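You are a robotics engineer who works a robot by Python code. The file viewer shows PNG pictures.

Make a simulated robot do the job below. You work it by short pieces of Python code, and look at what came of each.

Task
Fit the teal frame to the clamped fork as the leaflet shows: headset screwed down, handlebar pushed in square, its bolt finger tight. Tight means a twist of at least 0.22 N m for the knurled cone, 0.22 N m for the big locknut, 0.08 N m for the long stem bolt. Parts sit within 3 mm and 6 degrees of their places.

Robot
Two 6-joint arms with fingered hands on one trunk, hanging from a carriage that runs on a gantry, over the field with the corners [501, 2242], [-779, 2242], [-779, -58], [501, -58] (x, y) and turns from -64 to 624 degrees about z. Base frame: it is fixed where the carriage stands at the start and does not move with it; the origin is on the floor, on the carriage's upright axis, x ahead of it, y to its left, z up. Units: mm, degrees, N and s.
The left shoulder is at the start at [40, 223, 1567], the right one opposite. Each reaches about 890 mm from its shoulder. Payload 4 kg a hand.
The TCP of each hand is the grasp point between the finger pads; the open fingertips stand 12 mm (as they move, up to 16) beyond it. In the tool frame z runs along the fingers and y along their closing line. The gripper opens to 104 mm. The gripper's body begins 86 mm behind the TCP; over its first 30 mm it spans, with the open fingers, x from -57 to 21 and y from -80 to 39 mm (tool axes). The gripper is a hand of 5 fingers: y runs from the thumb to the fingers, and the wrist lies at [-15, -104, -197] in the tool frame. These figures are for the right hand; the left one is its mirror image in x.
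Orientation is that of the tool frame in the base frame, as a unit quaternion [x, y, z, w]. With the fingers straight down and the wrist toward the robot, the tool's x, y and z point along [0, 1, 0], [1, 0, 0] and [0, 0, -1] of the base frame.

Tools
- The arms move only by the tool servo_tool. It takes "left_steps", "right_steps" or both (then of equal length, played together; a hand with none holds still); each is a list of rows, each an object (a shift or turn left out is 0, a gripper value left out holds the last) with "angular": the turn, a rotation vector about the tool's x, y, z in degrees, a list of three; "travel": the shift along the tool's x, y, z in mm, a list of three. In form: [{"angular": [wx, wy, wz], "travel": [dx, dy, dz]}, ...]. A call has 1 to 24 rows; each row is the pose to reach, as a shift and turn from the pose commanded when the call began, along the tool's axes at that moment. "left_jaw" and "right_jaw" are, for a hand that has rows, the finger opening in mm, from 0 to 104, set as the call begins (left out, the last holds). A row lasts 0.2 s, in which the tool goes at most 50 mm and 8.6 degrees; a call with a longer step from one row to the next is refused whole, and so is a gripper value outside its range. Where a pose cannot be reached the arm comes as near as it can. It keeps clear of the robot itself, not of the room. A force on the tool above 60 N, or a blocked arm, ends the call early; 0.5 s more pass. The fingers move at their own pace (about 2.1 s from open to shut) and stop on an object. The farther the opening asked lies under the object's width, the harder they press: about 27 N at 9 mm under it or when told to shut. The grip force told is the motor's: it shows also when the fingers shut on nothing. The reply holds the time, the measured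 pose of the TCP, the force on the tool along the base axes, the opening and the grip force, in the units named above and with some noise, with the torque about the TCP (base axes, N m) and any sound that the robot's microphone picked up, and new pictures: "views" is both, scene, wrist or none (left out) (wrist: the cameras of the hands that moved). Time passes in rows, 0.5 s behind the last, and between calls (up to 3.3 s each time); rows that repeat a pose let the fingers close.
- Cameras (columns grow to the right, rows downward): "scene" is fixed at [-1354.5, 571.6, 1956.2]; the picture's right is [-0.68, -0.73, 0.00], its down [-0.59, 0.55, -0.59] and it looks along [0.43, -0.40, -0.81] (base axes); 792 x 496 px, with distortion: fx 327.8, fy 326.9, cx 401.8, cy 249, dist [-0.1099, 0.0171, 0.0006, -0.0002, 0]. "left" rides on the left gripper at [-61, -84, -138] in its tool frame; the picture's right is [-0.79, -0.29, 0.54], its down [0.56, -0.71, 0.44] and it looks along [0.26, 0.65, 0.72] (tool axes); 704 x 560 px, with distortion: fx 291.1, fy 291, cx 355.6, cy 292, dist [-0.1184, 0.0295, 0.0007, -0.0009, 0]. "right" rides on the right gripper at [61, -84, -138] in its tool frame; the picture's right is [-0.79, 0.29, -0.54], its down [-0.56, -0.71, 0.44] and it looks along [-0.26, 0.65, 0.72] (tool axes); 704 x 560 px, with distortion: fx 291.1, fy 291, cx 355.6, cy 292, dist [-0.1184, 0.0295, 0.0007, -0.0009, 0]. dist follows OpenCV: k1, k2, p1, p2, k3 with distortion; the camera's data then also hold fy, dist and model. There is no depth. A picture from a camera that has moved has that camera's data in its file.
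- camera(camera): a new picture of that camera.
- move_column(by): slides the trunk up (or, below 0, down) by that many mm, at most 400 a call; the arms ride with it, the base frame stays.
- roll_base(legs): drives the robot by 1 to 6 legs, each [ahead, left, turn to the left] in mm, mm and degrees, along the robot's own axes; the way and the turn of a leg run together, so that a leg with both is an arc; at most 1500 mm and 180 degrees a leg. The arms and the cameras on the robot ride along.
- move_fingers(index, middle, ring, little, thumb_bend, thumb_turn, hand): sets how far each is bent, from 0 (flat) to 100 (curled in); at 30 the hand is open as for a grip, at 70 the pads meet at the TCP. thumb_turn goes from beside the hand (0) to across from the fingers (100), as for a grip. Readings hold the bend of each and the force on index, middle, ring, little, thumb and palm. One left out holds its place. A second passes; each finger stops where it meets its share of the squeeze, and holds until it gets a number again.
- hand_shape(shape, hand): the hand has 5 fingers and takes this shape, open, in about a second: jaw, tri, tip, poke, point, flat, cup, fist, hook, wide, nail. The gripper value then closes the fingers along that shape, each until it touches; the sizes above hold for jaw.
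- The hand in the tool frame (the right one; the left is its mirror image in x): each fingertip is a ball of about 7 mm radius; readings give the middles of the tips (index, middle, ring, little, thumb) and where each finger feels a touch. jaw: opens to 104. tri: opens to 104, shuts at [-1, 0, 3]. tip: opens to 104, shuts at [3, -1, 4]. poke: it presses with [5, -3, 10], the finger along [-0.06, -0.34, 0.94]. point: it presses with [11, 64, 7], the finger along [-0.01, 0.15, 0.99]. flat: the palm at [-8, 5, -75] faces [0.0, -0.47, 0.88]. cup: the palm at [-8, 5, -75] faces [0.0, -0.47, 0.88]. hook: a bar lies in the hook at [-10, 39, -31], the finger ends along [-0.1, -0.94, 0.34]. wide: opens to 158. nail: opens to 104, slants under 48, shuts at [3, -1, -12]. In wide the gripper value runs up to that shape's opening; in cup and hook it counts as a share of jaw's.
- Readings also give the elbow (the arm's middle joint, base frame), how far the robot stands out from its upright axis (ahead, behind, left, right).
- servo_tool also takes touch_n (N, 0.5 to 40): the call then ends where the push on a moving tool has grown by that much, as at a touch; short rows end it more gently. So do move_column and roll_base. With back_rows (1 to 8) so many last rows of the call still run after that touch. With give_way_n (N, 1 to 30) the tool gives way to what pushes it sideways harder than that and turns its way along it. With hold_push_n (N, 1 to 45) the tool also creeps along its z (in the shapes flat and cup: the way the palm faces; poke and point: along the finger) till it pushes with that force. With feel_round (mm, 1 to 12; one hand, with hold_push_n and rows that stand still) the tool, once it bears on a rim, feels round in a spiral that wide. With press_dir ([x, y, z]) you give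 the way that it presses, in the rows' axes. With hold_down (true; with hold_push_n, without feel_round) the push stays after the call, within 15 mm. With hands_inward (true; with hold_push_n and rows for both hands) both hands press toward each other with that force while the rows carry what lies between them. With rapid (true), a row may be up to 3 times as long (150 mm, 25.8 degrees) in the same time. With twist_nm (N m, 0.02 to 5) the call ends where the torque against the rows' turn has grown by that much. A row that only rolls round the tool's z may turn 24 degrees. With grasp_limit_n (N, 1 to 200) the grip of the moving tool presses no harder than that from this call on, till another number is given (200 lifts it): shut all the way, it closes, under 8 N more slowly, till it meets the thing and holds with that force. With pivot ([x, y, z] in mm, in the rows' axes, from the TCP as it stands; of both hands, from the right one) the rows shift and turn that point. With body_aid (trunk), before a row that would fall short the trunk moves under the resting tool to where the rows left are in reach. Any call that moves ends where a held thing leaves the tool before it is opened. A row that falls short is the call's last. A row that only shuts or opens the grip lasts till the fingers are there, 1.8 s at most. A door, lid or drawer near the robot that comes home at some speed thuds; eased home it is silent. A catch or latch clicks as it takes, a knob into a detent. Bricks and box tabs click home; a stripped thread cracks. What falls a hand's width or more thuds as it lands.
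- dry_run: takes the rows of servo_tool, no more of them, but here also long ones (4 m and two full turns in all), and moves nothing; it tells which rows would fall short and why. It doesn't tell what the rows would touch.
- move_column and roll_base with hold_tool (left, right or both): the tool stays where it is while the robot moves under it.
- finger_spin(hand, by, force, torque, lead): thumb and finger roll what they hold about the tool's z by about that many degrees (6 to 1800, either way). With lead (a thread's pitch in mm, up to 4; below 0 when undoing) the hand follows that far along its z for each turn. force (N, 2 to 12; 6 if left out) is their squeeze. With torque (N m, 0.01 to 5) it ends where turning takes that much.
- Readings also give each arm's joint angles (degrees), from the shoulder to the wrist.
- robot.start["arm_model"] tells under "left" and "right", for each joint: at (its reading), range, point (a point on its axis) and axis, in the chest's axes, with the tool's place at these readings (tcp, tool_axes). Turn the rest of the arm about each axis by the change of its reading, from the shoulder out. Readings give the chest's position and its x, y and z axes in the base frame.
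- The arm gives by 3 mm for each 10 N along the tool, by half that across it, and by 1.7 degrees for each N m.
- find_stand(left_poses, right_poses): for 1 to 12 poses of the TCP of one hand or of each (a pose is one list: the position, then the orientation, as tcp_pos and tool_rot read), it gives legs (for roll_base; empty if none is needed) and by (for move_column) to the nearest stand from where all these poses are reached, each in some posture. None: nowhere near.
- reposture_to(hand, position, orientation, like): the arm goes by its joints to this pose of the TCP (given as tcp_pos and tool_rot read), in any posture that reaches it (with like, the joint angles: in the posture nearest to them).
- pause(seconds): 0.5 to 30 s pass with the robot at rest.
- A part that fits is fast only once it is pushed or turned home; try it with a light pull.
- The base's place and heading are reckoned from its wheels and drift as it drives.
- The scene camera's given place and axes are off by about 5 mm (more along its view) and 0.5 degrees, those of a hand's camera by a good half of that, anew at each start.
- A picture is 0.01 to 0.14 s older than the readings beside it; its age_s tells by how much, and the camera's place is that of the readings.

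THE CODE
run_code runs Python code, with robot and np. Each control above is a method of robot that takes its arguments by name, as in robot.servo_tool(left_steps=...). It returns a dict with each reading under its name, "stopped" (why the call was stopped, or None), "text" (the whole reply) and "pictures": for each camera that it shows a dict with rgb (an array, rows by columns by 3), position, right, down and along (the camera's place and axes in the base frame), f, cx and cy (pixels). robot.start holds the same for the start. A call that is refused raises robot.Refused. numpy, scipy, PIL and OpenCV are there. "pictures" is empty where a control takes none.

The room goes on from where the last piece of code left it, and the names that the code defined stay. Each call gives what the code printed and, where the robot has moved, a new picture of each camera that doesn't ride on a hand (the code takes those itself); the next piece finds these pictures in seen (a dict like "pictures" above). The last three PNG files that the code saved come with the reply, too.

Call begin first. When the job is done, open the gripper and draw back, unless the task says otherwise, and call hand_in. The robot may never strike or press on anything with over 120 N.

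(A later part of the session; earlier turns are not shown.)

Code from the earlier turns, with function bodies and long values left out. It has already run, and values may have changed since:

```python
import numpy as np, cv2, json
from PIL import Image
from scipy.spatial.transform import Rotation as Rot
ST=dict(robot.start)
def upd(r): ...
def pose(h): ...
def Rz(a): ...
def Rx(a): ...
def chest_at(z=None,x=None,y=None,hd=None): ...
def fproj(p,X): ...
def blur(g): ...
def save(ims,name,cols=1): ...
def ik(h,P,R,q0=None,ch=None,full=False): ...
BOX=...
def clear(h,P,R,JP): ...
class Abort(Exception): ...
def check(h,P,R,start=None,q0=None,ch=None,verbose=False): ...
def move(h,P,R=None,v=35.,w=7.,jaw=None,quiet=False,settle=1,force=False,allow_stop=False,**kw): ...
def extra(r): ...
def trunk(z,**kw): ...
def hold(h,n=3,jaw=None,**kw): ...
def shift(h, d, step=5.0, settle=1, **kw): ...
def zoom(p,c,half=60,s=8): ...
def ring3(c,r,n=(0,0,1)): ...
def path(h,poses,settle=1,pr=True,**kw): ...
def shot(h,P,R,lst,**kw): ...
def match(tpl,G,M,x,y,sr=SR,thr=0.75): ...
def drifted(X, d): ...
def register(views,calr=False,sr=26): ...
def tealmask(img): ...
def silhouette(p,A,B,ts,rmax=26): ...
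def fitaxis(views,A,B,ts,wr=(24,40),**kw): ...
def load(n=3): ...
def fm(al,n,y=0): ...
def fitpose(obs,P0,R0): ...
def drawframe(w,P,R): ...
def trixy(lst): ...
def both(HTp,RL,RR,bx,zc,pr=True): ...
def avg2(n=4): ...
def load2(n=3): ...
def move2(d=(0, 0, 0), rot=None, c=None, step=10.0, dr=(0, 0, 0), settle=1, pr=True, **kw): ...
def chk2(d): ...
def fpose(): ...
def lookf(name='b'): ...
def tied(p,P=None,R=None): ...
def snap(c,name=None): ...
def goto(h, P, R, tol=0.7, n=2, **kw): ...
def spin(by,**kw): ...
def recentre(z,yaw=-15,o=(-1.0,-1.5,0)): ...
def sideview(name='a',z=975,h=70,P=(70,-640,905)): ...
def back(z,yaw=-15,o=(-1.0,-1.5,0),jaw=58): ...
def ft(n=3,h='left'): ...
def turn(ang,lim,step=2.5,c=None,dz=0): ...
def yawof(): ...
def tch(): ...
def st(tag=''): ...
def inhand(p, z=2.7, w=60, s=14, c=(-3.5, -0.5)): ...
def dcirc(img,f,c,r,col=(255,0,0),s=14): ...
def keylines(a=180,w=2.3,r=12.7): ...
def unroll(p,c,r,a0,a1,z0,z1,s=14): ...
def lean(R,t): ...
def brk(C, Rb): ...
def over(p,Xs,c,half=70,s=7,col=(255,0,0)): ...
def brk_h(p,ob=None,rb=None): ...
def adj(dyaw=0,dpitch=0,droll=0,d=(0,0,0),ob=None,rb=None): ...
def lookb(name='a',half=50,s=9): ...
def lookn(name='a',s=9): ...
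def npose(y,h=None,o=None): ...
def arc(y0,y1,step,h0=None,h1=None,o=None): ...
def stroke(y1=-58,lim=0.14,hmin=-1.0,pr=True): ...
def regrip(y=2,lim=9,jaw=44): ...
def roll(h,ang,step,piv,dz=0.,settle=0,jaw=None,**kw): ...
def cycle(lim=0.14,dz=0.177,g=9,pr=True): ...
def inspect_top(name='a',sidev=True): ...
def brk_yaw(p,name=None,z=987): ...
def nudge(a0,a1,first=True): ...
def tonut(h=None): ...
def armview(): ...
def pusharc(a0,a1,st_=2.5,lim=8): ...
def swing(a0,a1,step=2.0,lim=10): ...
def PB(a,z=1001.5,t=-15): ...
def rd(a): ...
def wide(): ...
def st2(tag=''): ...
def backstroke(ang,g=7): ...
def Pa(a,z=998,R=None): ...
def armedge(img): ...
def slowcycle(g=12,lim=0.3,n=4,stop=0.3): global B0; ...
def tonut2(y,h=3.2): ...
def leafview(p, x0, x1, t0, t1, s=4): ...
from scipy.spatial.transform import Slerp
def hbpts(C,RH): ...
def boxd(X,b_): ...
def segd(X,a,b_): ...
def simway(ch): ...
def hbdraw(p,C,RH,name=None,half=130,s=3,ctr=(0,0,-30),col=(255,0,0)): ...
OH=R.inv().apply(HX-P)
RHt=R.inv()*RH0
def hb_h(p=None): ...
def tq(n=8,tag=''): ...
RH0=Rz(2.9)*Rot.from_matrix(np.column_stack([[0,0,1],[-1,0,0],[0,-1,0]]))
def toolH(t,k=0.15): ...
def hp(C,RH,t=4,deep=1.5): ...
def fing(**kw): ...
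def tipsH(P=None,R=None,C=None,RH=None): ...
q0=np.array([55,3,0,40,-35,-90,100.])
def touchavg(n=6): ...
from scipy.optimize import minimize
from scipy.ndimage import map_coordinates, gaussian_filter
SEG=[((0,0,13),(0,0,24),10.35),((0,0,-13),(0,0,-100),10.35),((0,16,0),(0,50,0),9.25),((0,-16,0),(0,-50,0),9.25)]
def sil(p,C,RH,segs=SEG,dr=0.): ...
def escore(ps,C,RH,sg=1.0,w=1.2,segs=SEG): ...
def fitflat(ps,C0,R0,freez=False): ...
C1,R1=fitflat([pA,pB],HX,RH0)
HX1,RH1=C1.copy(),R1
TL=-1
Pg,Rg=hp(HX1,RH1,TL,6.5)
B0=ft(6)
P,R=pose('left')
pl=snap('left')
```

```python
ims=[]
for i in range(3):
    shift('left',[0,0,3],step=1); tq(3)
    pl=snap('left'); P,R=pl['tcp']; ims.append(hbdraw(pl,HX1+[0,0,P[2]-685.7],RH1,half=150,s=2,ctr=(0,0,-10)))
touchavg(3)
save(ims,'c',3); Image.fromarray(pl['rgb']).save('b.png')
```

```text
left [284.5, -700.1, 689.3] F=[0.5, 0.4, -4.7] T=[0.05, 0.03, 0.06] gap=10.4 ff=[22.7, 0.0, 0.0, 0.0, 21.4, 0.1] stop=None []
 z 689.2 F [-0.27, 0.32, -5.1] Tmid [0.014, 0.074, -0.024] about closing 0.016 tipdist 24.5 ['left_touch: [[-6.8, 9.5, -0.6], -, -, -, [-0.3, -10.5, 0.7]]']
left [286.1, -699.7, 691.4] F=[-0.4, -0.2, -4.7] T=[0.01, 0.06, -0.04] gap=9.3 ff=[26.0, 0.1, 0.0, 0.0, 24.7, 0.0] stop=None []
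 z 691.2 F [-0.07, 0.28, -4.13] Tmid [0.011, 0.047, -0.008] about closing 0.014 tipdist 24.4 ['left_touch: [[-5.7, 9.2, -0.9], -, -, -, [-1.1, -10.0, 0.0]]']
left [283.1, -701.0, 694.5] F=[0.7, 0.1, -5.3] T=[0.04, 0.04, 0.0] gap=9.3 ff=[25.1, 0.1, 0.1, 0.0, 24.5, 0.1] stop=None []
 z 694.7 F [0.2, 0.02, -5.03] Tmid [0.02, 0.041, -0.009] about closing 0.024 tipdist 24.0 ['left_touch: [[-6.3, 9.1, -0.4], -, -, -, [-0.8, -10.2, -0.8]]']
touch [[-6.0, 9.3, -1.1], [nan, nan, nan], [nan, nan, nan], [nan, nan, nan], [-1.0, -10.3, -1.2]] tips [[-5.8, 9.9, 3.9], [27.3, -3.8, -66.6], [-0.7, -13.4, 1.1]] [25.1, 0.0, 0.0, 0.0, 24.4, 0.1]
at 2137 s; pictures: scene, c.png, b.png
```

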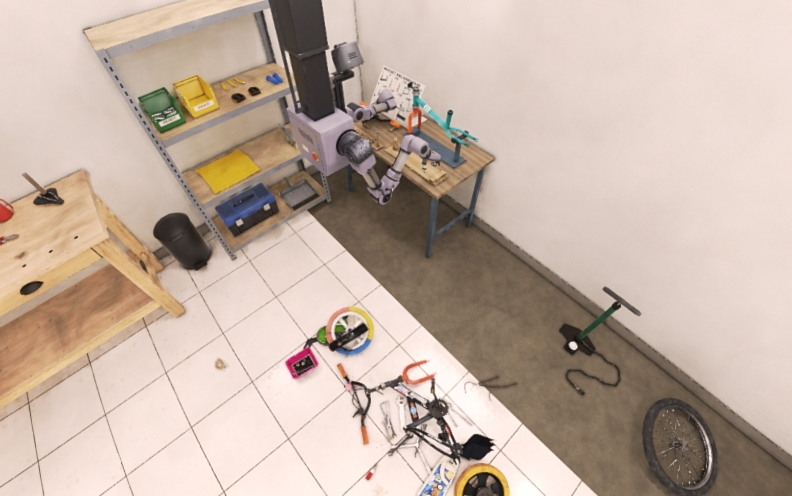

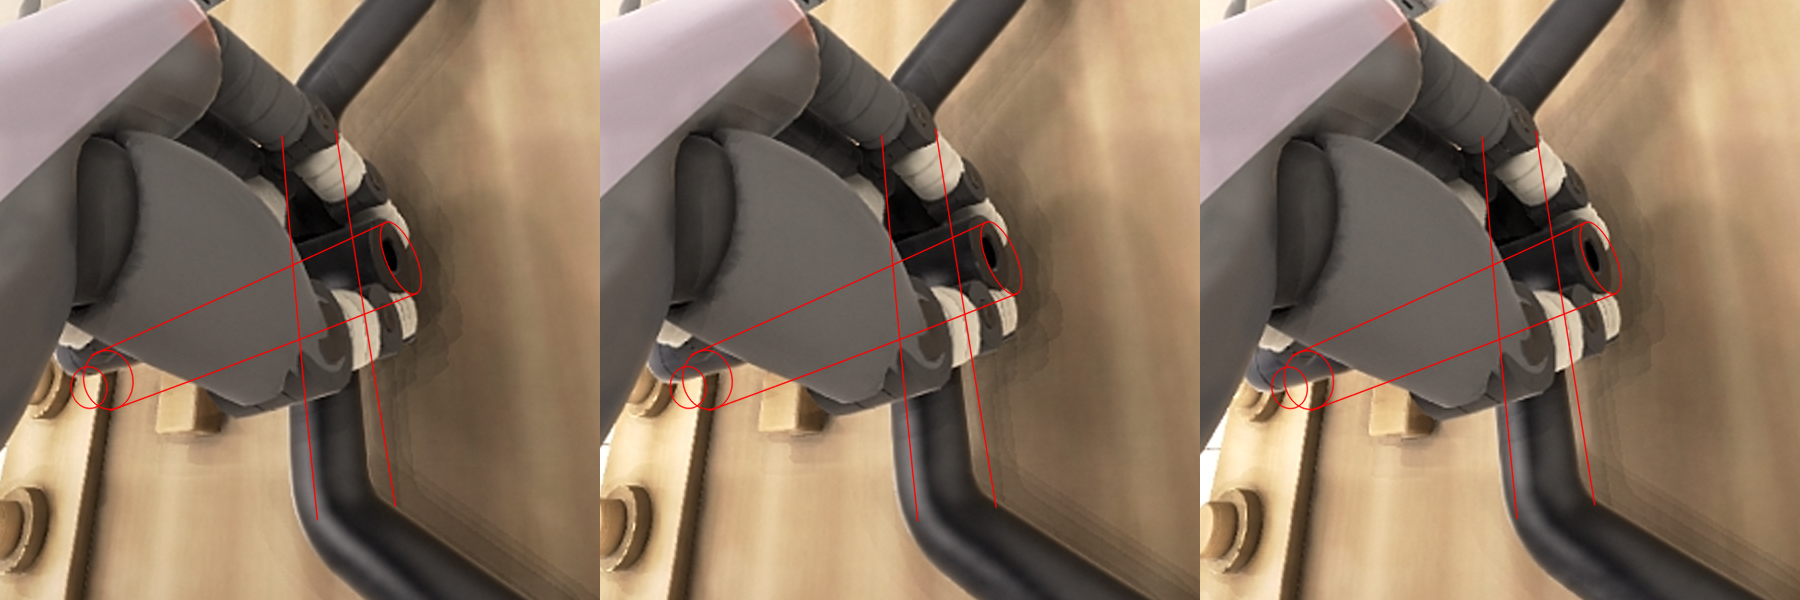

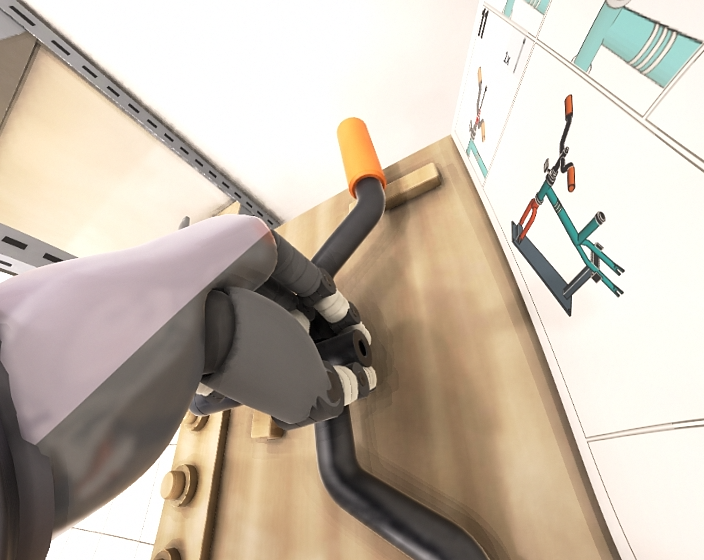

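```python
shift('left',[0,0,12],step=1.5); tq(3)
p1=snap('left')
upd(robot.pause(seconds=15)); tq(3)
p2=snap('left'); touchavg(3)
a=p1['rgb'].copy(); a[...,1]=p2['rgb'][...,1]; a[...,2]=p2['rgb'][...,2]
Image.fromarray(cv2.resize(a,None,fx=2,fy=2,interpolation=cv2.INTER_CUBIC)).save('b.png')
ps=snap('scene'); img,f=zoom(ps,fproj(ps,HX1)[0],50,8); Image.fromarray(img).save('a.png')
```

```text
left [285.5, -700.9, 707.6] F=[-0.1, 0.9, -5.5] T=[0.07, 0.0, 0.0] gap=9.5 ff=[24.9, 0.0, 0.1, 0.0, 24.4, 0.0] stop=None []
 z 707.7 F [-0.37, 0.08, -5.27] Tmid [0.047, 0.033, 0.006] about closing 0.046 tipdist 22.3 ['left_touch: [[-5.4, 8.5, -2.2], -, -, -, [-1.7, -9.2, -2.3]]']
 z 707.8 F [0.0, 0.48, -4.57] Tmid [0.049, 0.025, -0.005] about closing 0.051 tipdist 20.5 ['left_touch: [[-5.9, 9.0, -3.4], -, -, -, [-0.6, -8.6, -3.9]]']
touch [[-6.1, 9.1, -3.1], [nan, nan, nan], [nan, nan, nan], [nan, nan, nan], [-1.2, -8.8, -2.5]] tips [[-5.6, 8.6, 2.7], [27.3, -3.8, -66.6], [-0.4, -11.1, 0.7]] [25.3, 0.2, 0.0, 0.0, 25.1, 0.0]
at 2159 s; pictures: scene, b.png, a.png
```

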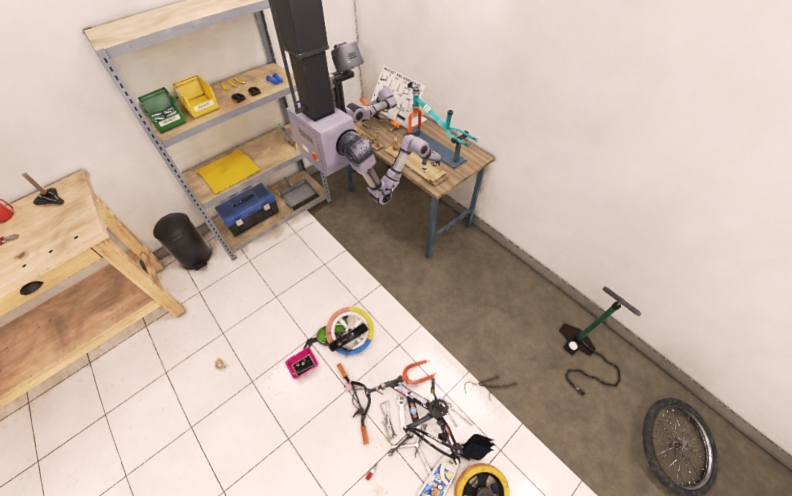

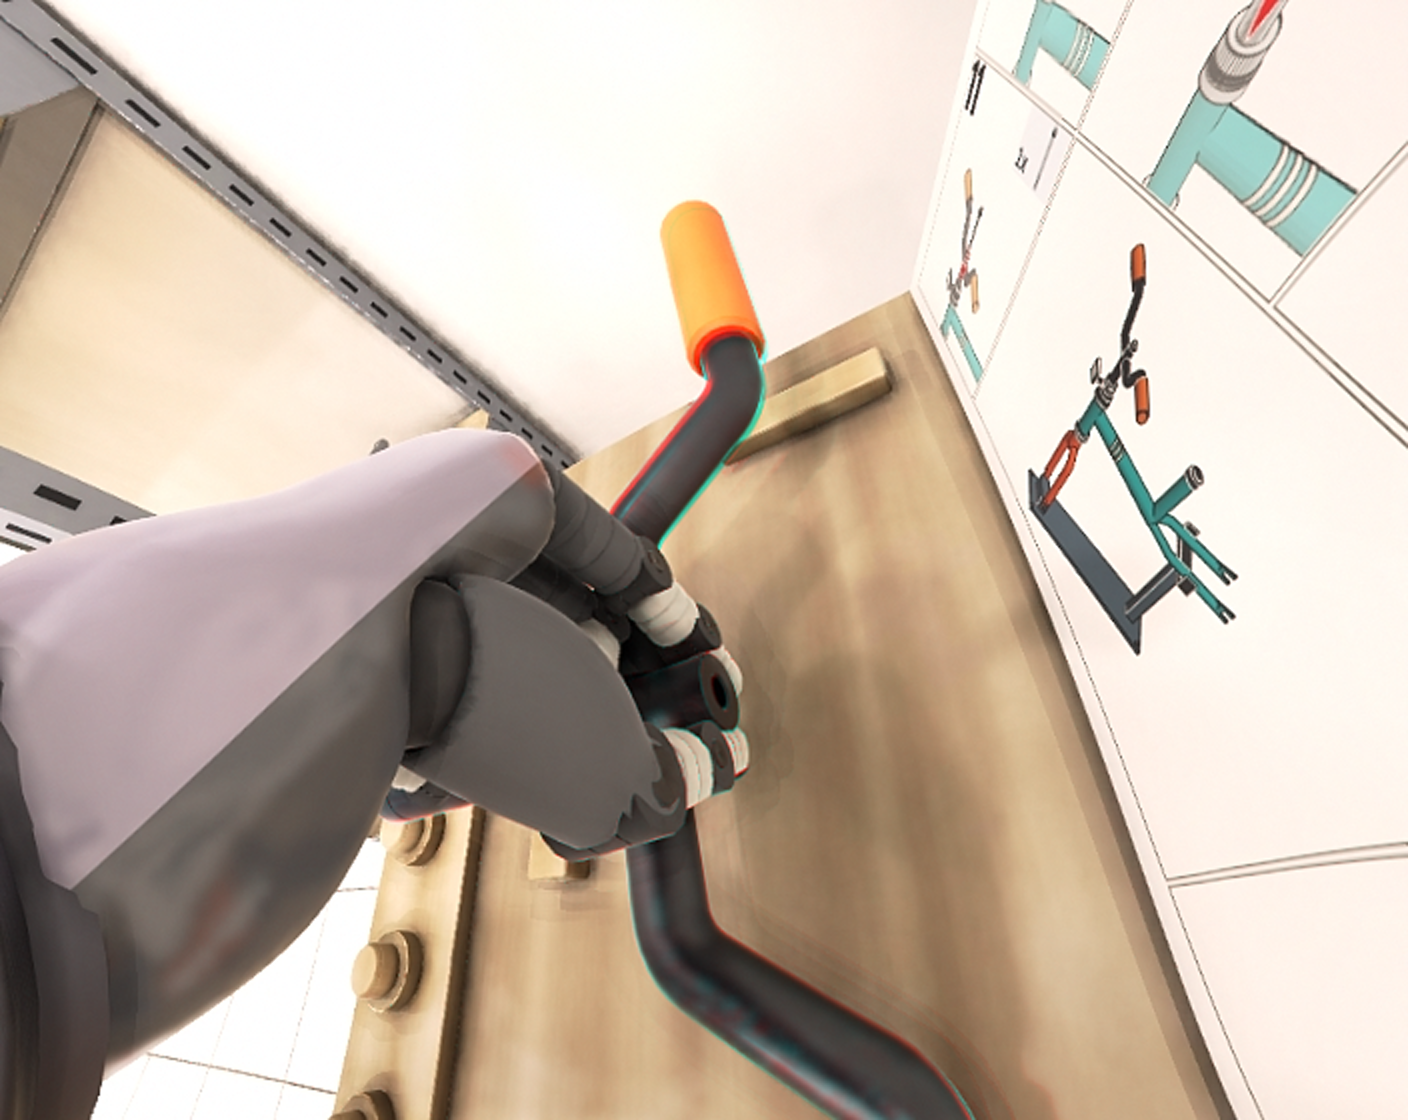

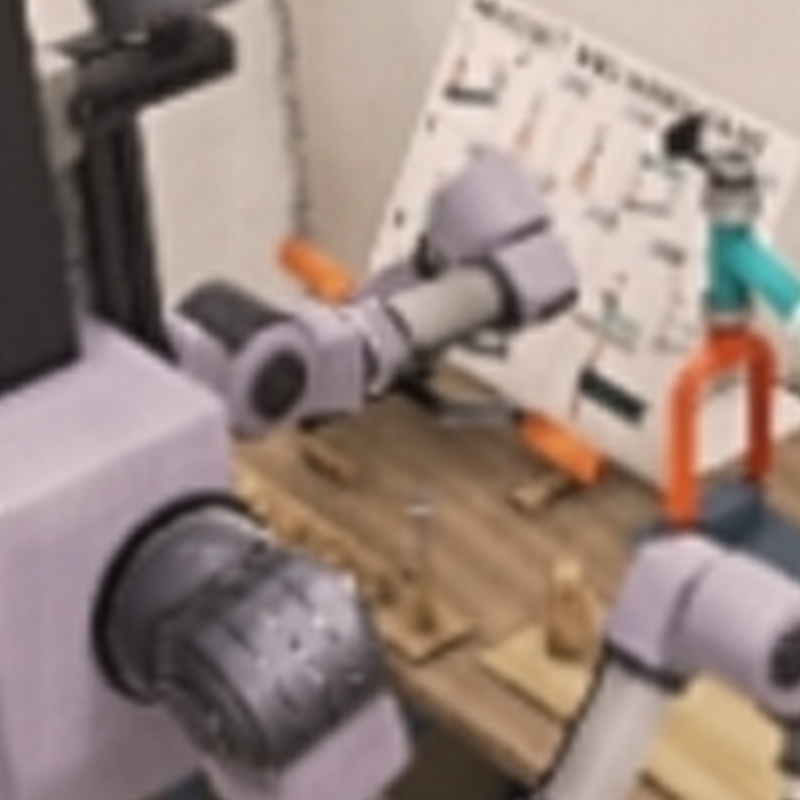

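```python
HM=np.zeros((560,704),np.uint8)
cv2.fillPoly(HM,[np.array([(0,280),(130,228),(245,206),(275,222),(282,234),(335,268),(365,308),(375,335),(355,334),(322,318),(316,330),(326,358),(345,357),(378,362),(378,390),(347,418),(285,435),(240,404),(197,392),(152,472),(57,533),(42,560),(0,560)],'i4')],1)
SEG2=SEG+[((0,s*122,50),(0,s*195,50),14) for s in (1,-1)]+[((0,s*68,10.8),(0,s*89,39.2),9.25) for s in (1,-1)]
def escore2(ps,C,RH,sg,w,segs=SEG2):
    s=0
    for p in ps:
        k='b%.1f'%sg
        if k not in p: p[k]=gaussian_filter(np.log(p['rgb'][...,2].astype(float)+15),sg)
        Xa=sil(p,C,RH,segs,w); a=fproj(p,Xa); b=fproj(p,sil(p,C,RH,segs,-w))
        d=Xa-np.array(p['position']); ok=(d@np.array(p['along']))/np.linalg.norm(d,axis=1)>0.45
        H_,W_=p['rgb'].shape[:2]; ok&=(a[:,0]>2)&(a[:,0]<W_-3)&(a[:,1]>2)&(a[:,1]<H_-3)
        M=p.get('mask',HM if p.get('hand')=='left' else None)
        if M is not None: ok&=map_coordinates(M,a[:,::-1].T,order=0,mode='nearest')==0
        d=map_coordinates(p[k],a[:,::-1].T,order=1,mode='nearest')-map_coordinates(p[k],b[:,::-1].T,order=1,mode='nearest')
        s+=(np.clip(d,-0.2,0.5)*ok).sum()
    return s
PIV=np.array([0,0,18.])
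def fit6(ps,C0,R0,starts=((0,0,0),),pts=(),lev=((2.5,3),(1.0,1.2))):
    def mk(x): R=R0*Rot.from_rotvec(np.radians(x[3:])); return C0+R0.apply(PIV)+x[:3]-R.apply(PIV),R
    def cost(x,sg,w):
        C,R=mk(x); c=-escore2(ps,C,R,sg,w)
        for p,X,uv,wt in pts: c+=wt*np.sum((fproj(p,C+R.apply(X))[0]-uv)**2)
        return c
    best=None
    for s in starts:
        x=np.r_[0,0,0,s].astype(float)
        for sg,w in lev:
            r=minimize(cost,x,args=(sg,w),method='Nelder-Mead',options=dict(initial_simplex=np.vstack([x,x+np.eye(6)*1.5]),xatol=0.05,fatol=0.05,maxfev=700)); x=r.x
        if best is None or r.fun<best[0]: best=(r.fun,x)
    print('fit %.1f'%best[0],best[1].round(1).tolist()); return mk(best[1])
def hbfull(p,C,RH,s=2):
    img=cv2.resize(p['rgb'],None,fx=s,fy=s,interpolation=cv2.INTER_CUBIC); o=np.array(p['position'])
    X=np.vstack([sil(p,C,RH,SEG2),ring3(C+RH.apply([0,0,25]),10.35,RH.apply([0,0,1])),ring3(C+RH.apply([0,0,-109.5]),7.5,RH.apply([0,0,1]))]+[ring3(C+RH.apply([0,s_*e,50]),14,RH.apply([0,1,0])) for s_ in (1,-1) for e in (118,200)])
    d=X-o; X=X[(d@np.array(p['along']))/np.linalg.norm(d,axis=1)>0.45]
    for u in fproj(p,X): cv2.circle(img,(int((u[0]+.5)*s),int((u[1]+.5)*s)),1,(0,255,0),-1)
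    return img
P,R=p2['tcp']
C0=HX1+[0,0,P[2]-685.7+7]
Cf,Rf=fit6([p2],C0,RH1,[(0,a,b) for a in (-10,10) for b in (-15,15)],pts=[(p2,(0,0,25),(358,345),0.3),(p2,(0,-118,50),(363.5,176),0.1),(p2,(0,0,-105),(201,400),0.03)])
print(Cf,'rel',np.degrees((RH1.inv()*Rf).as_rotvec()),'pinch in tool',R.inv().apply(Cf+Rf.apply(PIV)-P))
print('tips in H',tipsH(P,R,Cf,Rf).round(1).tolist()); print('grip z',[(Cf+Rf.apply([0,s*170,50])).round(0).tolist() for s in (1,-1)])
Image.fromarray(hbfull(p2,Cf,Rf)).save('b.png')
```

```text
fit -74.8 [3.0, 1.7, -3.0, -4.6, -3.3, 8.3]
[ 286.1 -684.4  717. ] rel [-4.6 -3.3  8.3] pinch in tool [-2.9  1.5 -7.4]
tips in H [[-11.0, -6.1, 19.8], [51.4, -0.5, 1.9], [57.7, 4.1, -15.1], [60.8, 10.7, -29.9], [-6.2, 13.8, 19.1]]
grip z [[122.0, -745.0, 690.0], [458.0, -724.0, 738.0]]
at 2159 s; pictures: b.png
```

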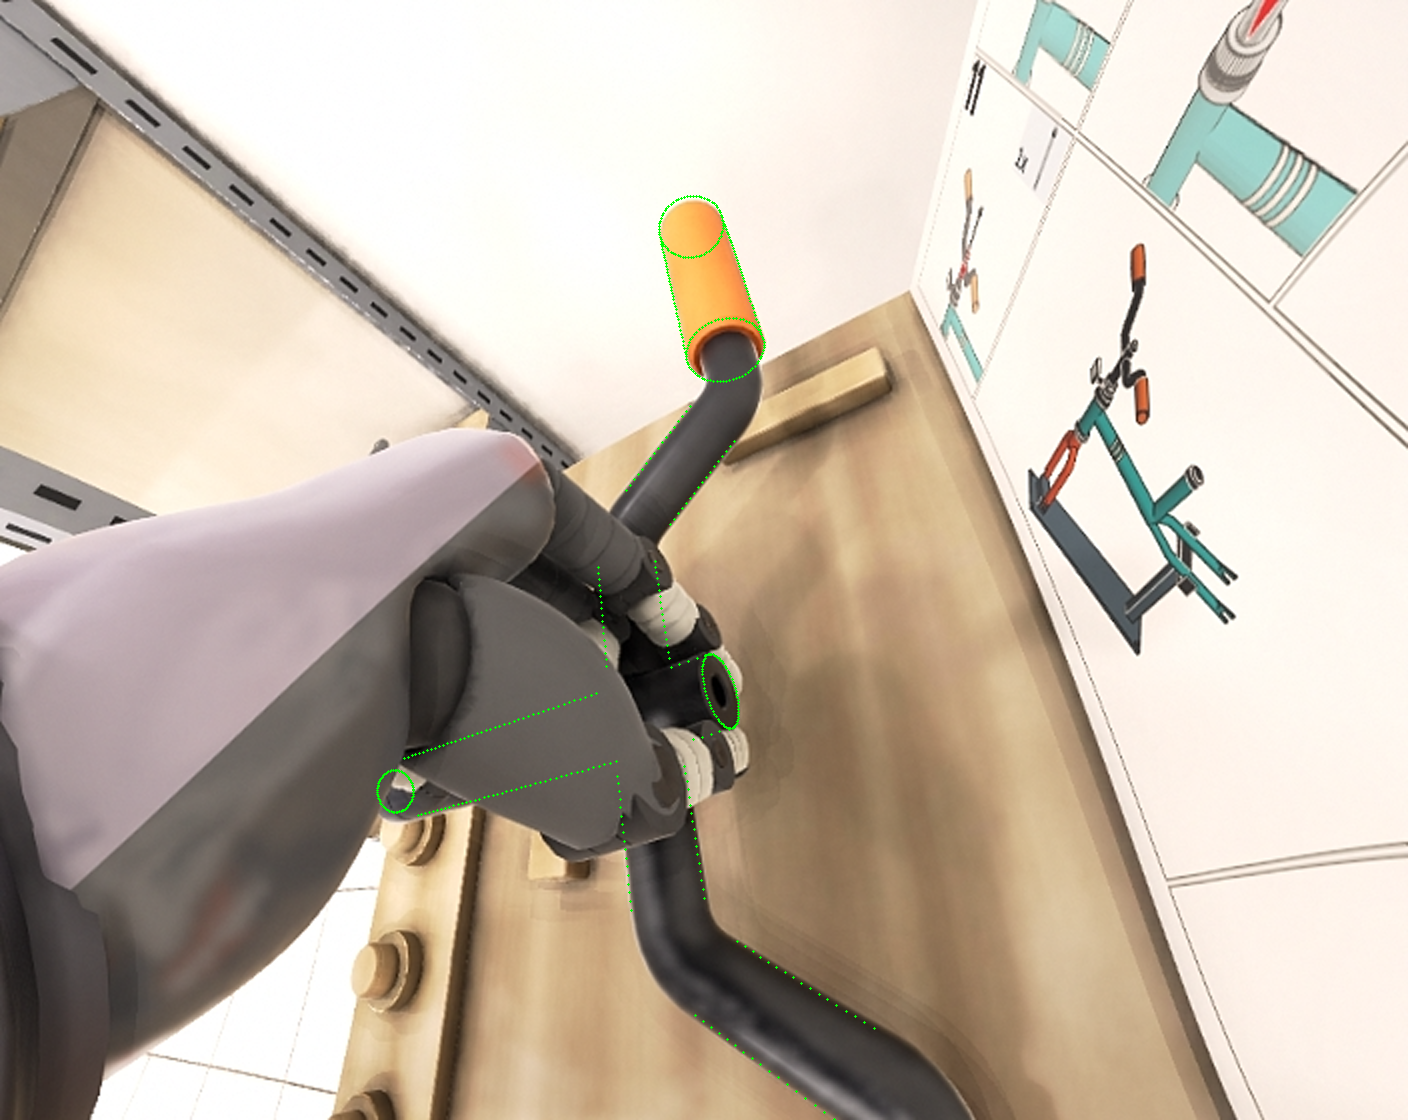

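```python
def setgrip(p,C,RH):
    global OH,RHt
    P,R=p['tcp']; OH=R.inv().apply(C-P); RHt=R.inv()*RH
def hand_for(C,RH):
    R=RH*RHt.inv(); return np.array(C)-R.apply(OH),R
setgrip(p2,Cf,Rf)
Rflat=Rz(-5)*RH1
Pt,Rt=hand_for([281.5,-686,689.5+14],Rflat)
print(Pt,check('left',Pt,Rt))
move('left',Pt+[0,0,8],Rt,v=6,w=2); tq(1)
pl=snap('left'); C,RH=hb_h(pl); Cf,Rf=fit6([pl],C,RH); print(Cf,np.degrees((Rflat.inv()*Rf).as_rotvec())); setgrip(pl,Cf,Rf)
Image.fromarray(hbfull(pl,Cf,Rf)).save('b.png')
```

```text
[ 279.3 -702.3  696.2] (0.0033742516418484346, np.float64(5.750815493426742), (np.float64(41.795048612133996), 'bolt'), array([ 55.9,   5.8,   0. ,  35.3, -24.9, -94.5, 101.6]))
left at [ 277.6 -701.5  702.6] err 2.5mm 0.3deg F=[1.2, 1.1, -5.3] gap=9.5 stop=None []
 z 702.9 F [-0.57, 0.22, -4.13] Tmid [0.017, -0.009, -0.013] about closing 0.020 tipdist 20.5 ['left_touch: [[-6.5, 9.1, -3.1], -, -, -, [-0.8, -8.1, -3.9]]']
fit -71.9 [0.9, 0.3, 0.1, -1.0, 1.1, -1.0]
[ 281.5 -685.1  710.6] [-1.   0.9 -1.2]
at 2161 s; pictures: scene, b.png
```

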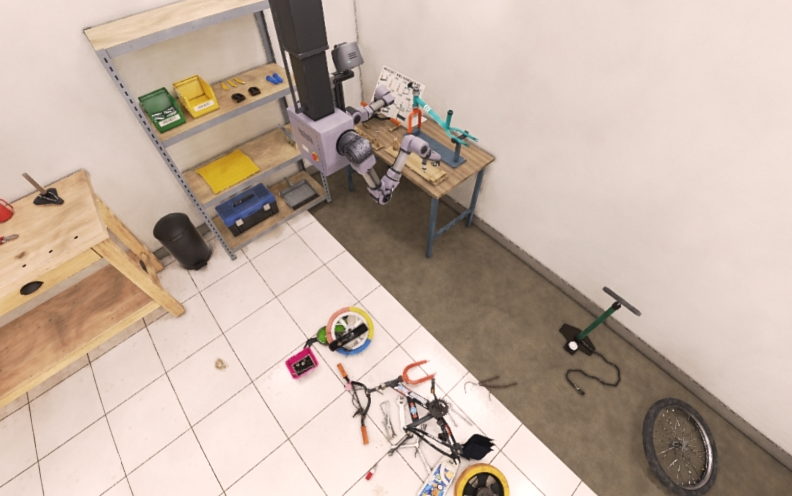

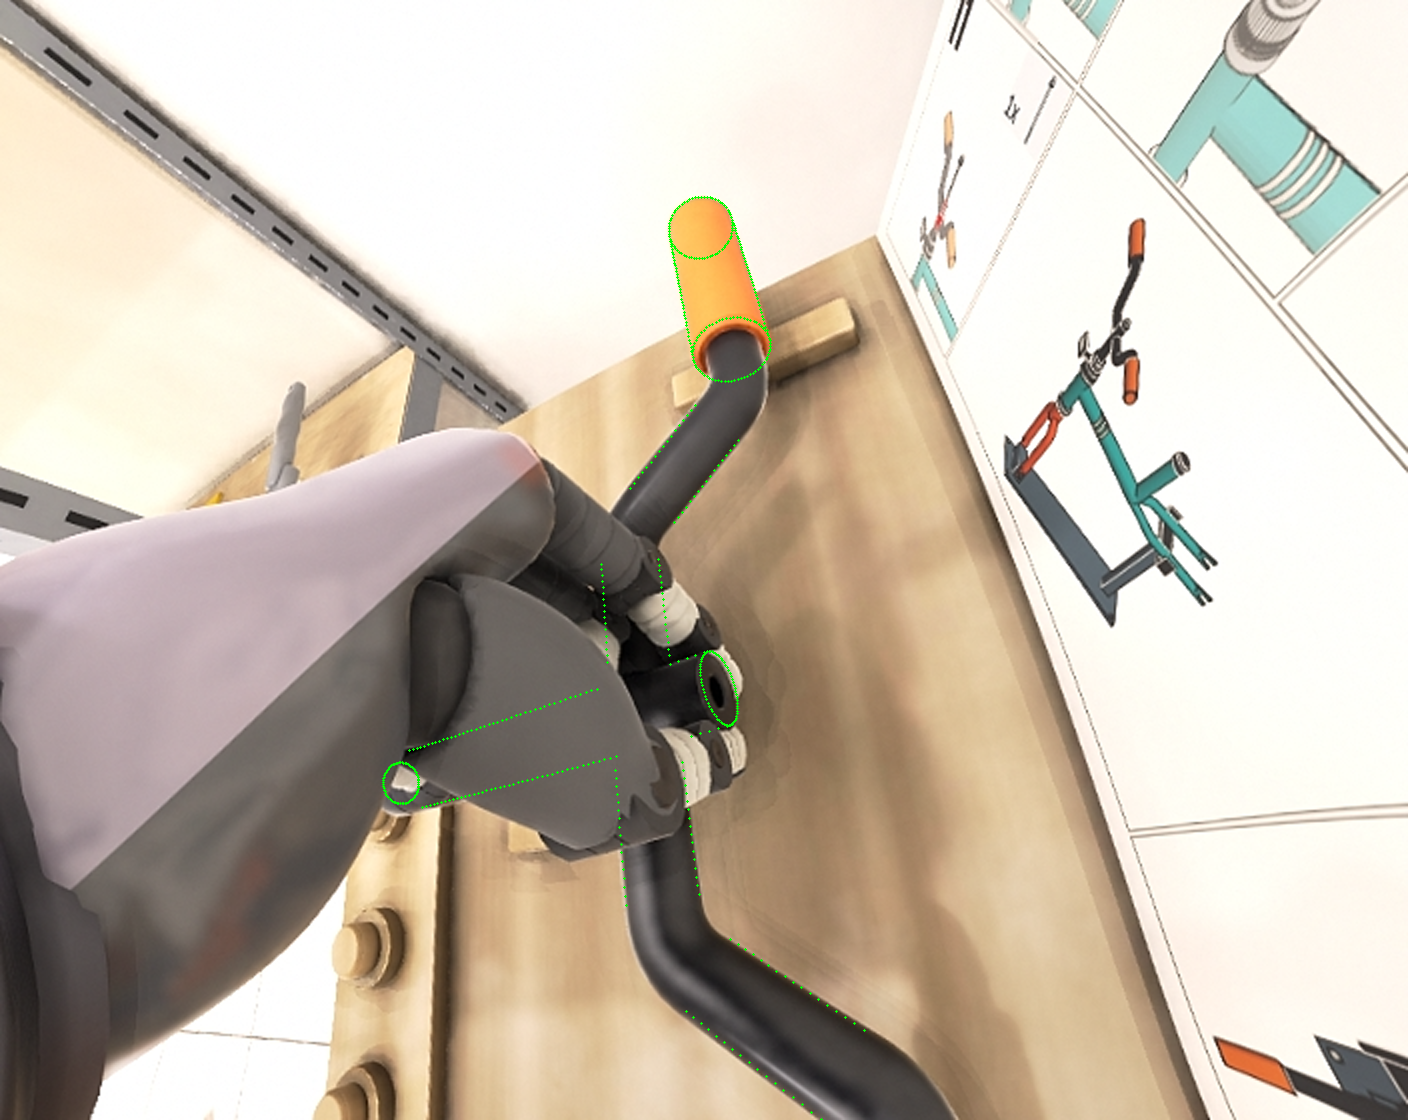

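```python
def hbstate(tag=''):
    global Cf,Rf
    pl=snap('left'); C,RH=hb_h(pl); Cf,Rf=fit6([pl],C,RH); setgrip(pl,Cf,Rf); P,R=pl['tcp']
    T=np.array(ST['left_fingertips'])
    print(tag,ST['clock'],'C',Cf.round(1),'stub in tool',(OH+RHt.apply(PIV)).round(1),'relrot',np.degrees((toolH(0)*RHt).as_rotvec()).round(1),'tipdist %.1f'%np.linalg.norm(T[0]-T[4]),ST['left_finger forces'][0],ST['left_finger forces'][4]); return pl
for i in range(3):
    upd(robot.pause(seconds=8)); tq(4); hbstate()
```

```text
z 702.9 F [-0.49, -0.01, -5.01] Tmid [0.022, 0.034, 0.002] about closing 0.022 tipdist 20.5 ['left_touch: [[-6.2, 9.8, -3.0], [8.7, 24.1, -22.4], -, -, [-1.1, -7.4, -4.0]]']
fit -71.8 [0.1, -0.7, 1.2, 0.5, -0.3, -0.5]
 2170.9 C [ 281.5 -685.9  711.9] stub in tool [-3.8  2.1 -8.8] relrot [-5.4 -3.8  6.6] tipdist 20.5 24.3 23.1
 z 702.9 F [0.38, 0.29, -4.83] Tmid [0.024, 0.018, -0.023] about closing 0.030 tipdist 19.7 ['left_touch: [[-4.9, 9.7, -2.9], [8.9, 23.9, -23.6], -, -, [-0.8, -8.8, -3.7]]']
fit -73.1 [-0.7, -0.5, 1.3, -0.2, -0.1, 0.3]
 2180.9 C [ 280.8 -686.4  713.2] stub in tool [-4.1  1.1 -9.9] relrot [-5.5 -3.9  6.9] tipdist 19.7 24.1 22.1
 z 702.9 F [-0.27, 0.34, -5.01] Tmid [0.018, 0.024, -0.004] about closing 0.019 tipdist 19.7 ['left_touch: [[-6.6, 9.3, -2.5], [8.8, 24.0, -23.2], -, -, [-1.1, -8.5, -3.7]]']
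fit -72.9 [0.2, 0.0, -0.1, 0.7, 0.6, -0.1]
 2191.0 C [ 280.8 -686.4  712.9] stub in tool [-4.2  1.3 -9.9] relrot [-4.9 -3.3  6.8] tipdist 19.7 24.2 22.8
at 2191 s; pictures: scene
```

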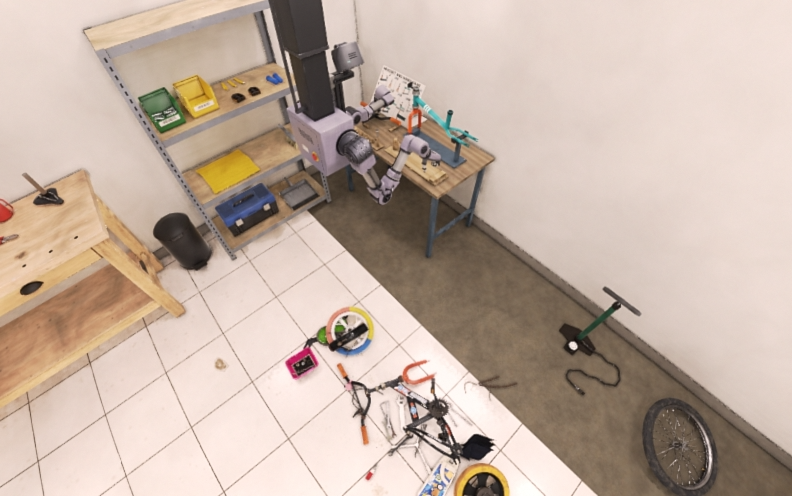

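```python
def simposes(poses,ch=None,q=None,ign=('fork','brk')):
    for C,RH in poses:
        P,R=hand_for(C,RH)
        q,e,JP=ik('left',P,R,q,ch,True); cl=clear('left',P,R,JP)
        hb=hbpts(C,RH); db=min((boxd(X,b_)-r_,k) for X,r_ in hb for k,b_ in BOX.items() if k not in ign)
        JPa=np.array(JP); da=min(segd(X,JPa[i],JPa[i+1])-r_ for X,r_ in hb for i in range(1,6))
        print(np.round(C).tolist(),q.round(0).tolist(),round(e,1),round(cl[0]),cl[1],'| bar',round(db[0]),db[1],'arm',round(da),'tip',(C+RH.apply([0,0,-109.5])).round(0).tolist(),'elb',JPa[3].round(0).tolist())
    return q
FLAT=Rz(-np.degrees(np.arctan2(-RH0.apply([0,1,0])[1],-RH0.apply([0,1,0])[0])))*RH0
print(FLAT.as_matrix().round(3).tolist())
def pit(th,yaw=0,y=-700,x=280):
    RH=Rz(yaw)*Rx(-th)*FLAT; return np.array([x,y,735+100*np.sin(np.radians(th))])-RH.apply(PIV),RH
for z in (1068,1130):
    print(z); simposes([pit(t) for t in (0,15,30,45,60,75,90)],chest_at(z))
print('yawed'); simposes([pit(t,-t*0.25) for t in (0,15,30,45,60,75,90)],chest_at(1068))
```

```text
[[0.0, -1.0, 0.0], [0.0, 0.0, -1.0], [1.0, 0.0, 0.0]]
1068
[280.0, -682.0, 735.0] [54.0, 5.0, 0.0, 43.0, -27.0, -99.0, 95.0] 0.0 43 bolt | bar 59 table arm 142 tip [280.0, -572.0, 735.0] elb [117.0, -393.0, 893.0]
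[280.0, -683.0, 756.0] [44.0, 6.0, 0.0, 66.0, -24.0, -98.0, 98.0] 0.0 38 bolt | bar 55 table arm 142 tip [280.0, -577.0, 728.0] elb [123.0, -357.0, 844.0]
[280.0, -684.0, 776.0] [36.0, 8.0, 0.0, 81.0, -22.0, -92.0, 103.0] 0.0 53 bolt | bar 49 table arm 142 tip [280.0, -590.0, 721.0] elb [129.0, -323.0, 811.0]
[280.0, -687.0, 793.0] [29.0, 9.0, 0.0, 91.0, -21.0, -82.0, 110.0] 0.0 78 bolt | bar 43 table arm 142 tip [280.0, -610.0, 716.0] elb [136.0, -289.0, 786.0]
[280.0, -691.0, 806.0] [22.0, 10.0, 0.0, 96.0, -22.0, -68.0, 120.0] 0.0 92 bolt | bar 39 table arm 142 tip [280.0, -636.0, 711.0] elb [141.0, -254.0, 766.0]
[280.0, -695.0, 814.0] [17.0, 10.0, 0.0, 95.0, -30.0, -50.0, 134.0] 0.0 91 bolt | bar 36 table arm 142 tip [280.0, -667.0, 708.0] elb [146.0, -223.0, 753.0]
[280.0, -700.0, 817.0] [13.0, 12.0, 0.0, 87.0, -51.0, -32.0, 164.0] 0.0 80 table | bar 35 table arm 142 tip [280.0, -700.0, 708.0] elb [156.0, -203.0, 747.0]
1130
[280.0, -682.0, 735.0] [54.0, 5.0, 0.0, 32.0, -27.0, -90.0, 101.0] 0.0 73 leaf | bar 59 table arm 142 tip [280.0, -572.0, 735.0] elb [115.0, -391.0, 952.0]
[280.0, -683.0, 756.0] [41.0, 6.0, 0.0, 60.0, -24.0, -90.0, 102.0] 0.0 62 bolt | bar 55 table arm 142 tip [280.0, -577.0, 728.0] elb [121.0, -344.0, 891.0]
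[280.0, -684.0, 776.0] [32.0, 7.0, 0.0, 76.0, -22.0, -84.0, 107.0] 0.0 75 bolt | bar 49 table arm 142 tip [280.0, -590.0, 721.0] elb [127.0, -304.0, 857.0]
[280.0, -687.0, 793.0] [25.0, 8.0, 0.0, 85.0, -22.0, -73.0, 114.0] 0.0 94 bolt | bar 43 table arm 142 tip [280.0, -610.0, 716.0] elb [132.0, -267.0, 833.0]
[280.0, -691.0, 806.0] [18.0, 9.0, 0.0, 89.0, -26.0, -58.0, 125.0] 0.0 103 bolt | bar 39 table arm 142 tip [280.0, -636.0, 711.0] elb [137.0, -233.0, 817.0]
[280.0, -695.0, 814.0] [14.0, 10.0, 0.0, 86.0, -37.0, -41.0, 144.0] 0.0 97 bolt | bar 36 table arm 142 tip [280.0, -667.0, 708.0] elb [143.0, -206.0, 808.0]
[280.0, -700.0, 817.0] [11.0, 13.0, 0.0, 76.0, -69.0, -26.0, 171.0] 55.7 91 bolt | bar 35 table arm 142 tip [280.0, -700.0, 708.0] elb [163.0, -192.0, 808.0]
yawed
[280.0, -682.0, 735.0] [54.0, 5.0, 0.0, 43.0, -27.0, -99.0, 95.0] 0.0 43 bolt | bar 59 table arm 142 tip [280.0, -572.0, 735.0] elb [117.0, -393.0, 893.0]
[281.0, -683.0, 756.0] [43.0, 7.0, 0.0, 68.0, -23.0, -97.0, 94.0] 0.0 42 bolt | bar 55 table arm 142 tip [288.0, -577.0, 728.0] elb [126.0, -353.0, 840.0]
[282.0, -685.0, 776.0] [35.0, 10.0, 0.0, 84.0, -16.0, -91.0, 96.0] 0.0 67 bolt | bar 49 table arm 142 tip [294.0, -591.0, 721.0] elb [142.0, -315.0, 807.0]
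[282.0, -688.0, 793.0] [27.0, 14.0, 0.0, 95.0, -9.0, -80.0, 101.0] 0.0 101 table | bar 43 table arm 142 tip [298.0, -612.0, 716.0] elb [165.0, -275.0, 784.0]
[282.0, -691.0, 806.0] [19.0, 18.0, 0.0, 100.0, -2.0, -64.0, 109.0] 0.0 112 table | bar 39 table arm 142 tip [296.0, -638.0, 711.0] elb [192.0, -233.0, 770.0]
[281.0, -696.0, 814.0] [13.0, 22.0, 0.0, 100.0, 1.0, -43.0, 117.0] 0.0 118 table | bar 36 table arm 142 tip [291.0, -669.0, 708.0] elb [211.0, -199.0, 763.0]
[280.0, -700.0, 817.0] [10.0, 22.0, 0.0, 94.0, -1.0, -20.0, 126.0] 0.0 91 table | bar 35 table arm 142 tip [280.0, -700.0, 708.0] elb [215.0, -182.0, 760.0]
at 2191 s; pictures: none, as the robot has not moved
```

```python
def carry(poses,v=12,w=3,**kw):
    # poses: list of (C,RH) waypoints of the handlebar
    P0,R0=pose('left'); C0,RH_=P0+R0.apply(OH),R0*RHt; out=[]
    for C,RH in poses:
        C=np.array(C,float); n=max(1,int(np.ceil(max(np.linalg.norm(C-C0)/v,np.degrees((RH_.inv()*RH).magnitude())/w))))
        sl=Slerp([0,1],Rot.concatenate([RH_,RH]))
        for i in range(1,n+1): out.append(hand_for(C0+(C-C0)*i/n,sl(i/n)))
        C0,RH_=C,RH
    while out:
        r=path('left',out[:22],settle=1 if len(out)>22 else 2,**kw); out=out[22:]
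        if r['stopped'] or any('out of reach' in l for l in extra(r)): raise Abort('carry stopped')
    return r
snap('left')
carry([pit(t,-0.17*t) for t in (0,15,30,45)],v=6,w=2.5)
tq(3); pl=hbstate()
upd(robot.pause(seconds=4)); tq(2); pl=hbstate()
Image.fromarray(hbfull(pl,Cf,Rf)).save('b.png')
```

```text
left [275.3, -704.0, 787.5] F=[0.2, 0.5, -5.5] T=[0.02, 0.05, 0.01] gap=9.9 ff=[22.3, 0.5, 0.1, 0.1, 22.3, 0.0] stop=None []
left [277.1, -704.4, 795.6] F=[0.2, -0.1, -5.4] T=[-0.06, 0.03, -0.03] gap=9.9 ff=[22.0, 0.7, 0.1, 0.0, 22.1, 0.1] stop=None []
 z 795.4 F [-0.43, 0.15, -4.83] Tmid [-0.04, 0.048, -0.006] about closing -0.054 tipdist 17.4 ['left_touch: [[-5.8, 8.1, -5.1], [10.0, 26.1, -22.9], -, -, [-2.0, -8.5, -5.2]]']
fit -79.5 [-2.3, 2.4, -0.4, 1.4, 0.6, 2.9]
 2198.3 C [ 279.6 -685.3  791.9] stub in tool [ -1.9  -0.9 -10.9] relrot [-3.6 -2.5  9.7] tipdist 17.4 22.8 22.1
 z 795.4 F [-0.27, 0.77, -4.63] Tmid [-0.041, 0.05, -0.018] about closing -0.053 tipdist 15.6 ['left_touch: [[-6.0, 7.9, -4.6], [10.0, 24.6, -22.9], -, -, [-1.3, -7.9, -5.7]]']
fit -76.9 [0.7, 0.9, -1.3, -2.9, 5.0, 0.3]
 2203.3 C [ 281.2 -685.6  789.5] stub in tool [ -0.5   0.  -10.8] relrot [-6.9  2.3  9.8] tipdist 15.6 22.5 22.1
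at 2203 s; pictures: scene, b.png
```

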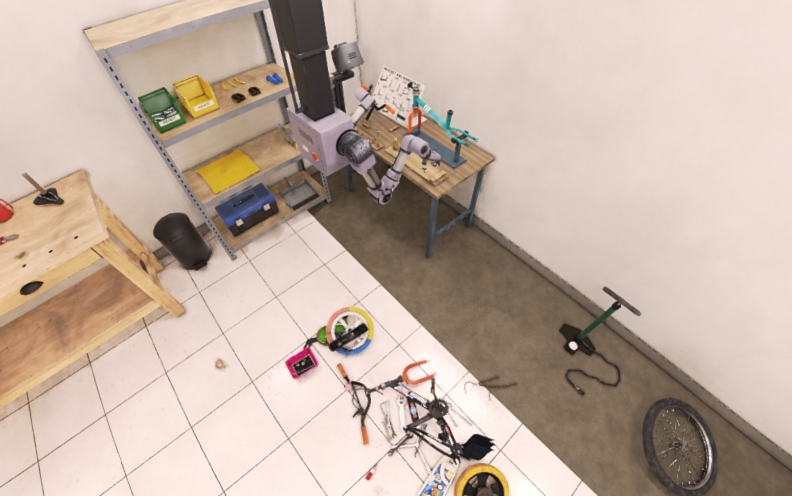

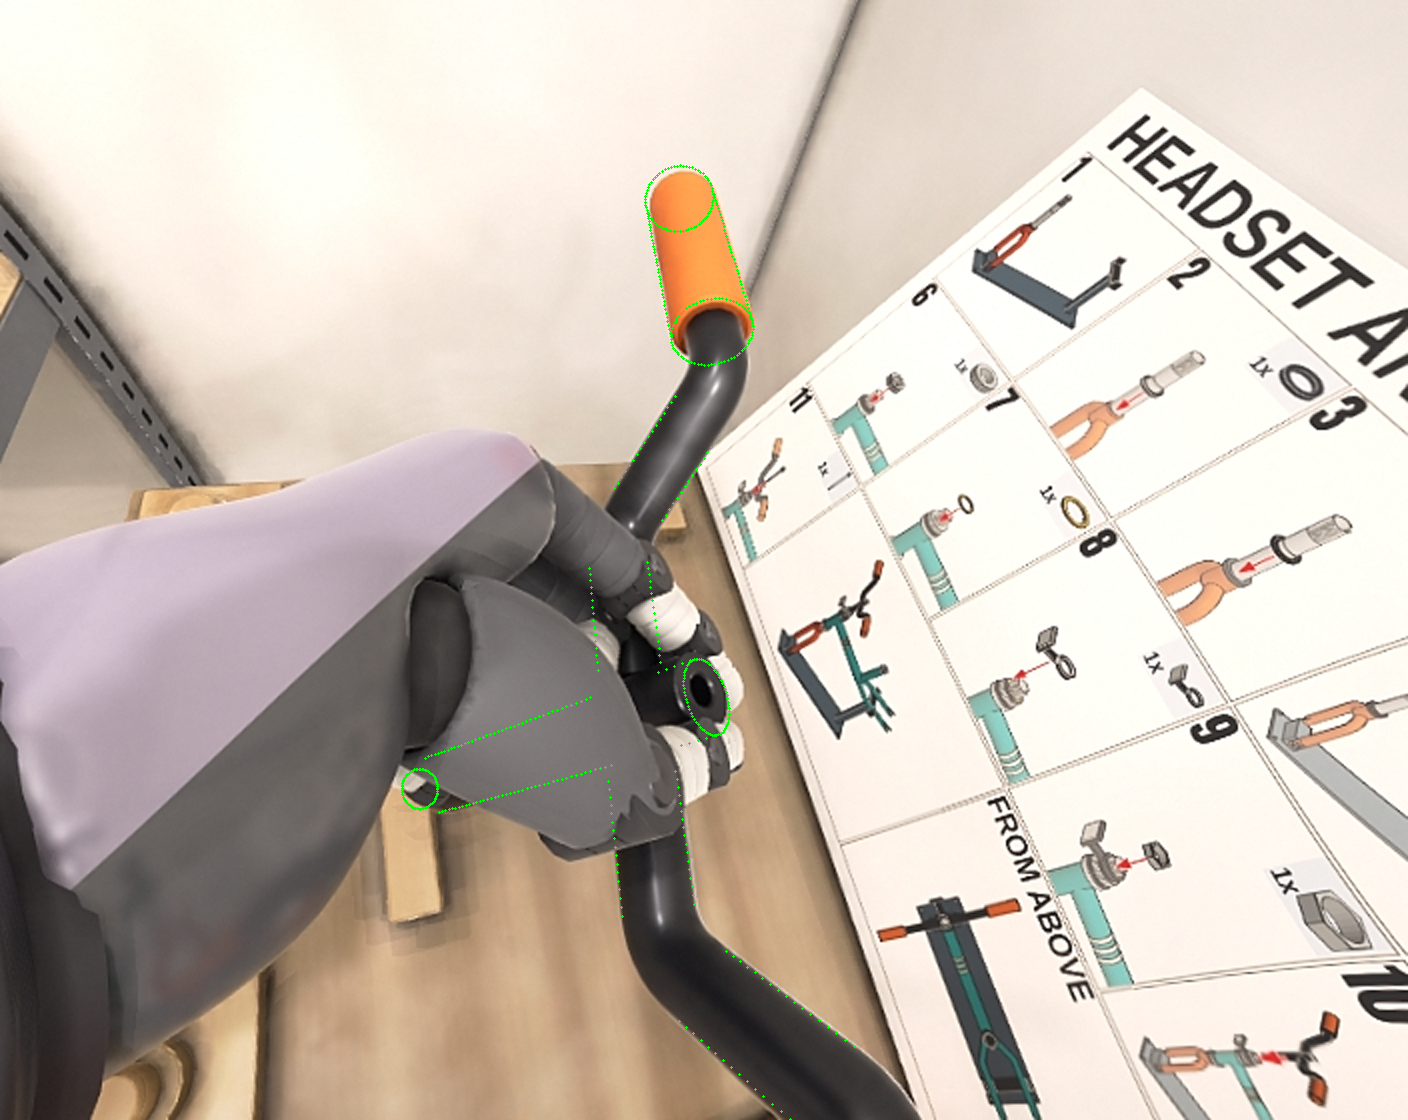

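```python
Rflat=Rz(2.5)*FLAT
carry([pit(20,0),(np.array([281,-686,722.]),Rflat)],v=12,w=5)
pl=hbstate(); tq(1)
print(np.degrees((Rflat.inv()*Rf).as_rotvec()))
Image.fromarray(hbfull(pl,Cf,Rf)).save('b.png')
```

```text
left [279.7, -701.6, 710.6] F=[0.1, -0.6, -4.0] T=[0.05, -0.02, 0.0] gap=9.7 ff=[23.4, 1.6, 0.0, 0.1, 21.6, 0.1] stop=None []
fit -75.9 [0.2, -0.2, -0.7, 1.7, 0.4, -0.3]
 2206.7 C [ 280.9 -684.8  721.6] stub in tool [ -0.8   0.2 -10.2] relrot [-5.3  2.9  9.5] tipdist 16.0 23.4 21.6
 z 710.6 F [-0.97, 0.42, -4.23] Tmid [-0.005, 0.012, 0.019] about closing -0.009 tipdist 16.0 ['left_touch: [[-6.6, 9.0, -6.7], [10.1, 24.4, -23.3], -, -, [-1.4, -8.2, -6.8]]']
[ 1.4  0.6 -0.2]
at 2207 s; pictures: scene, b.png
```

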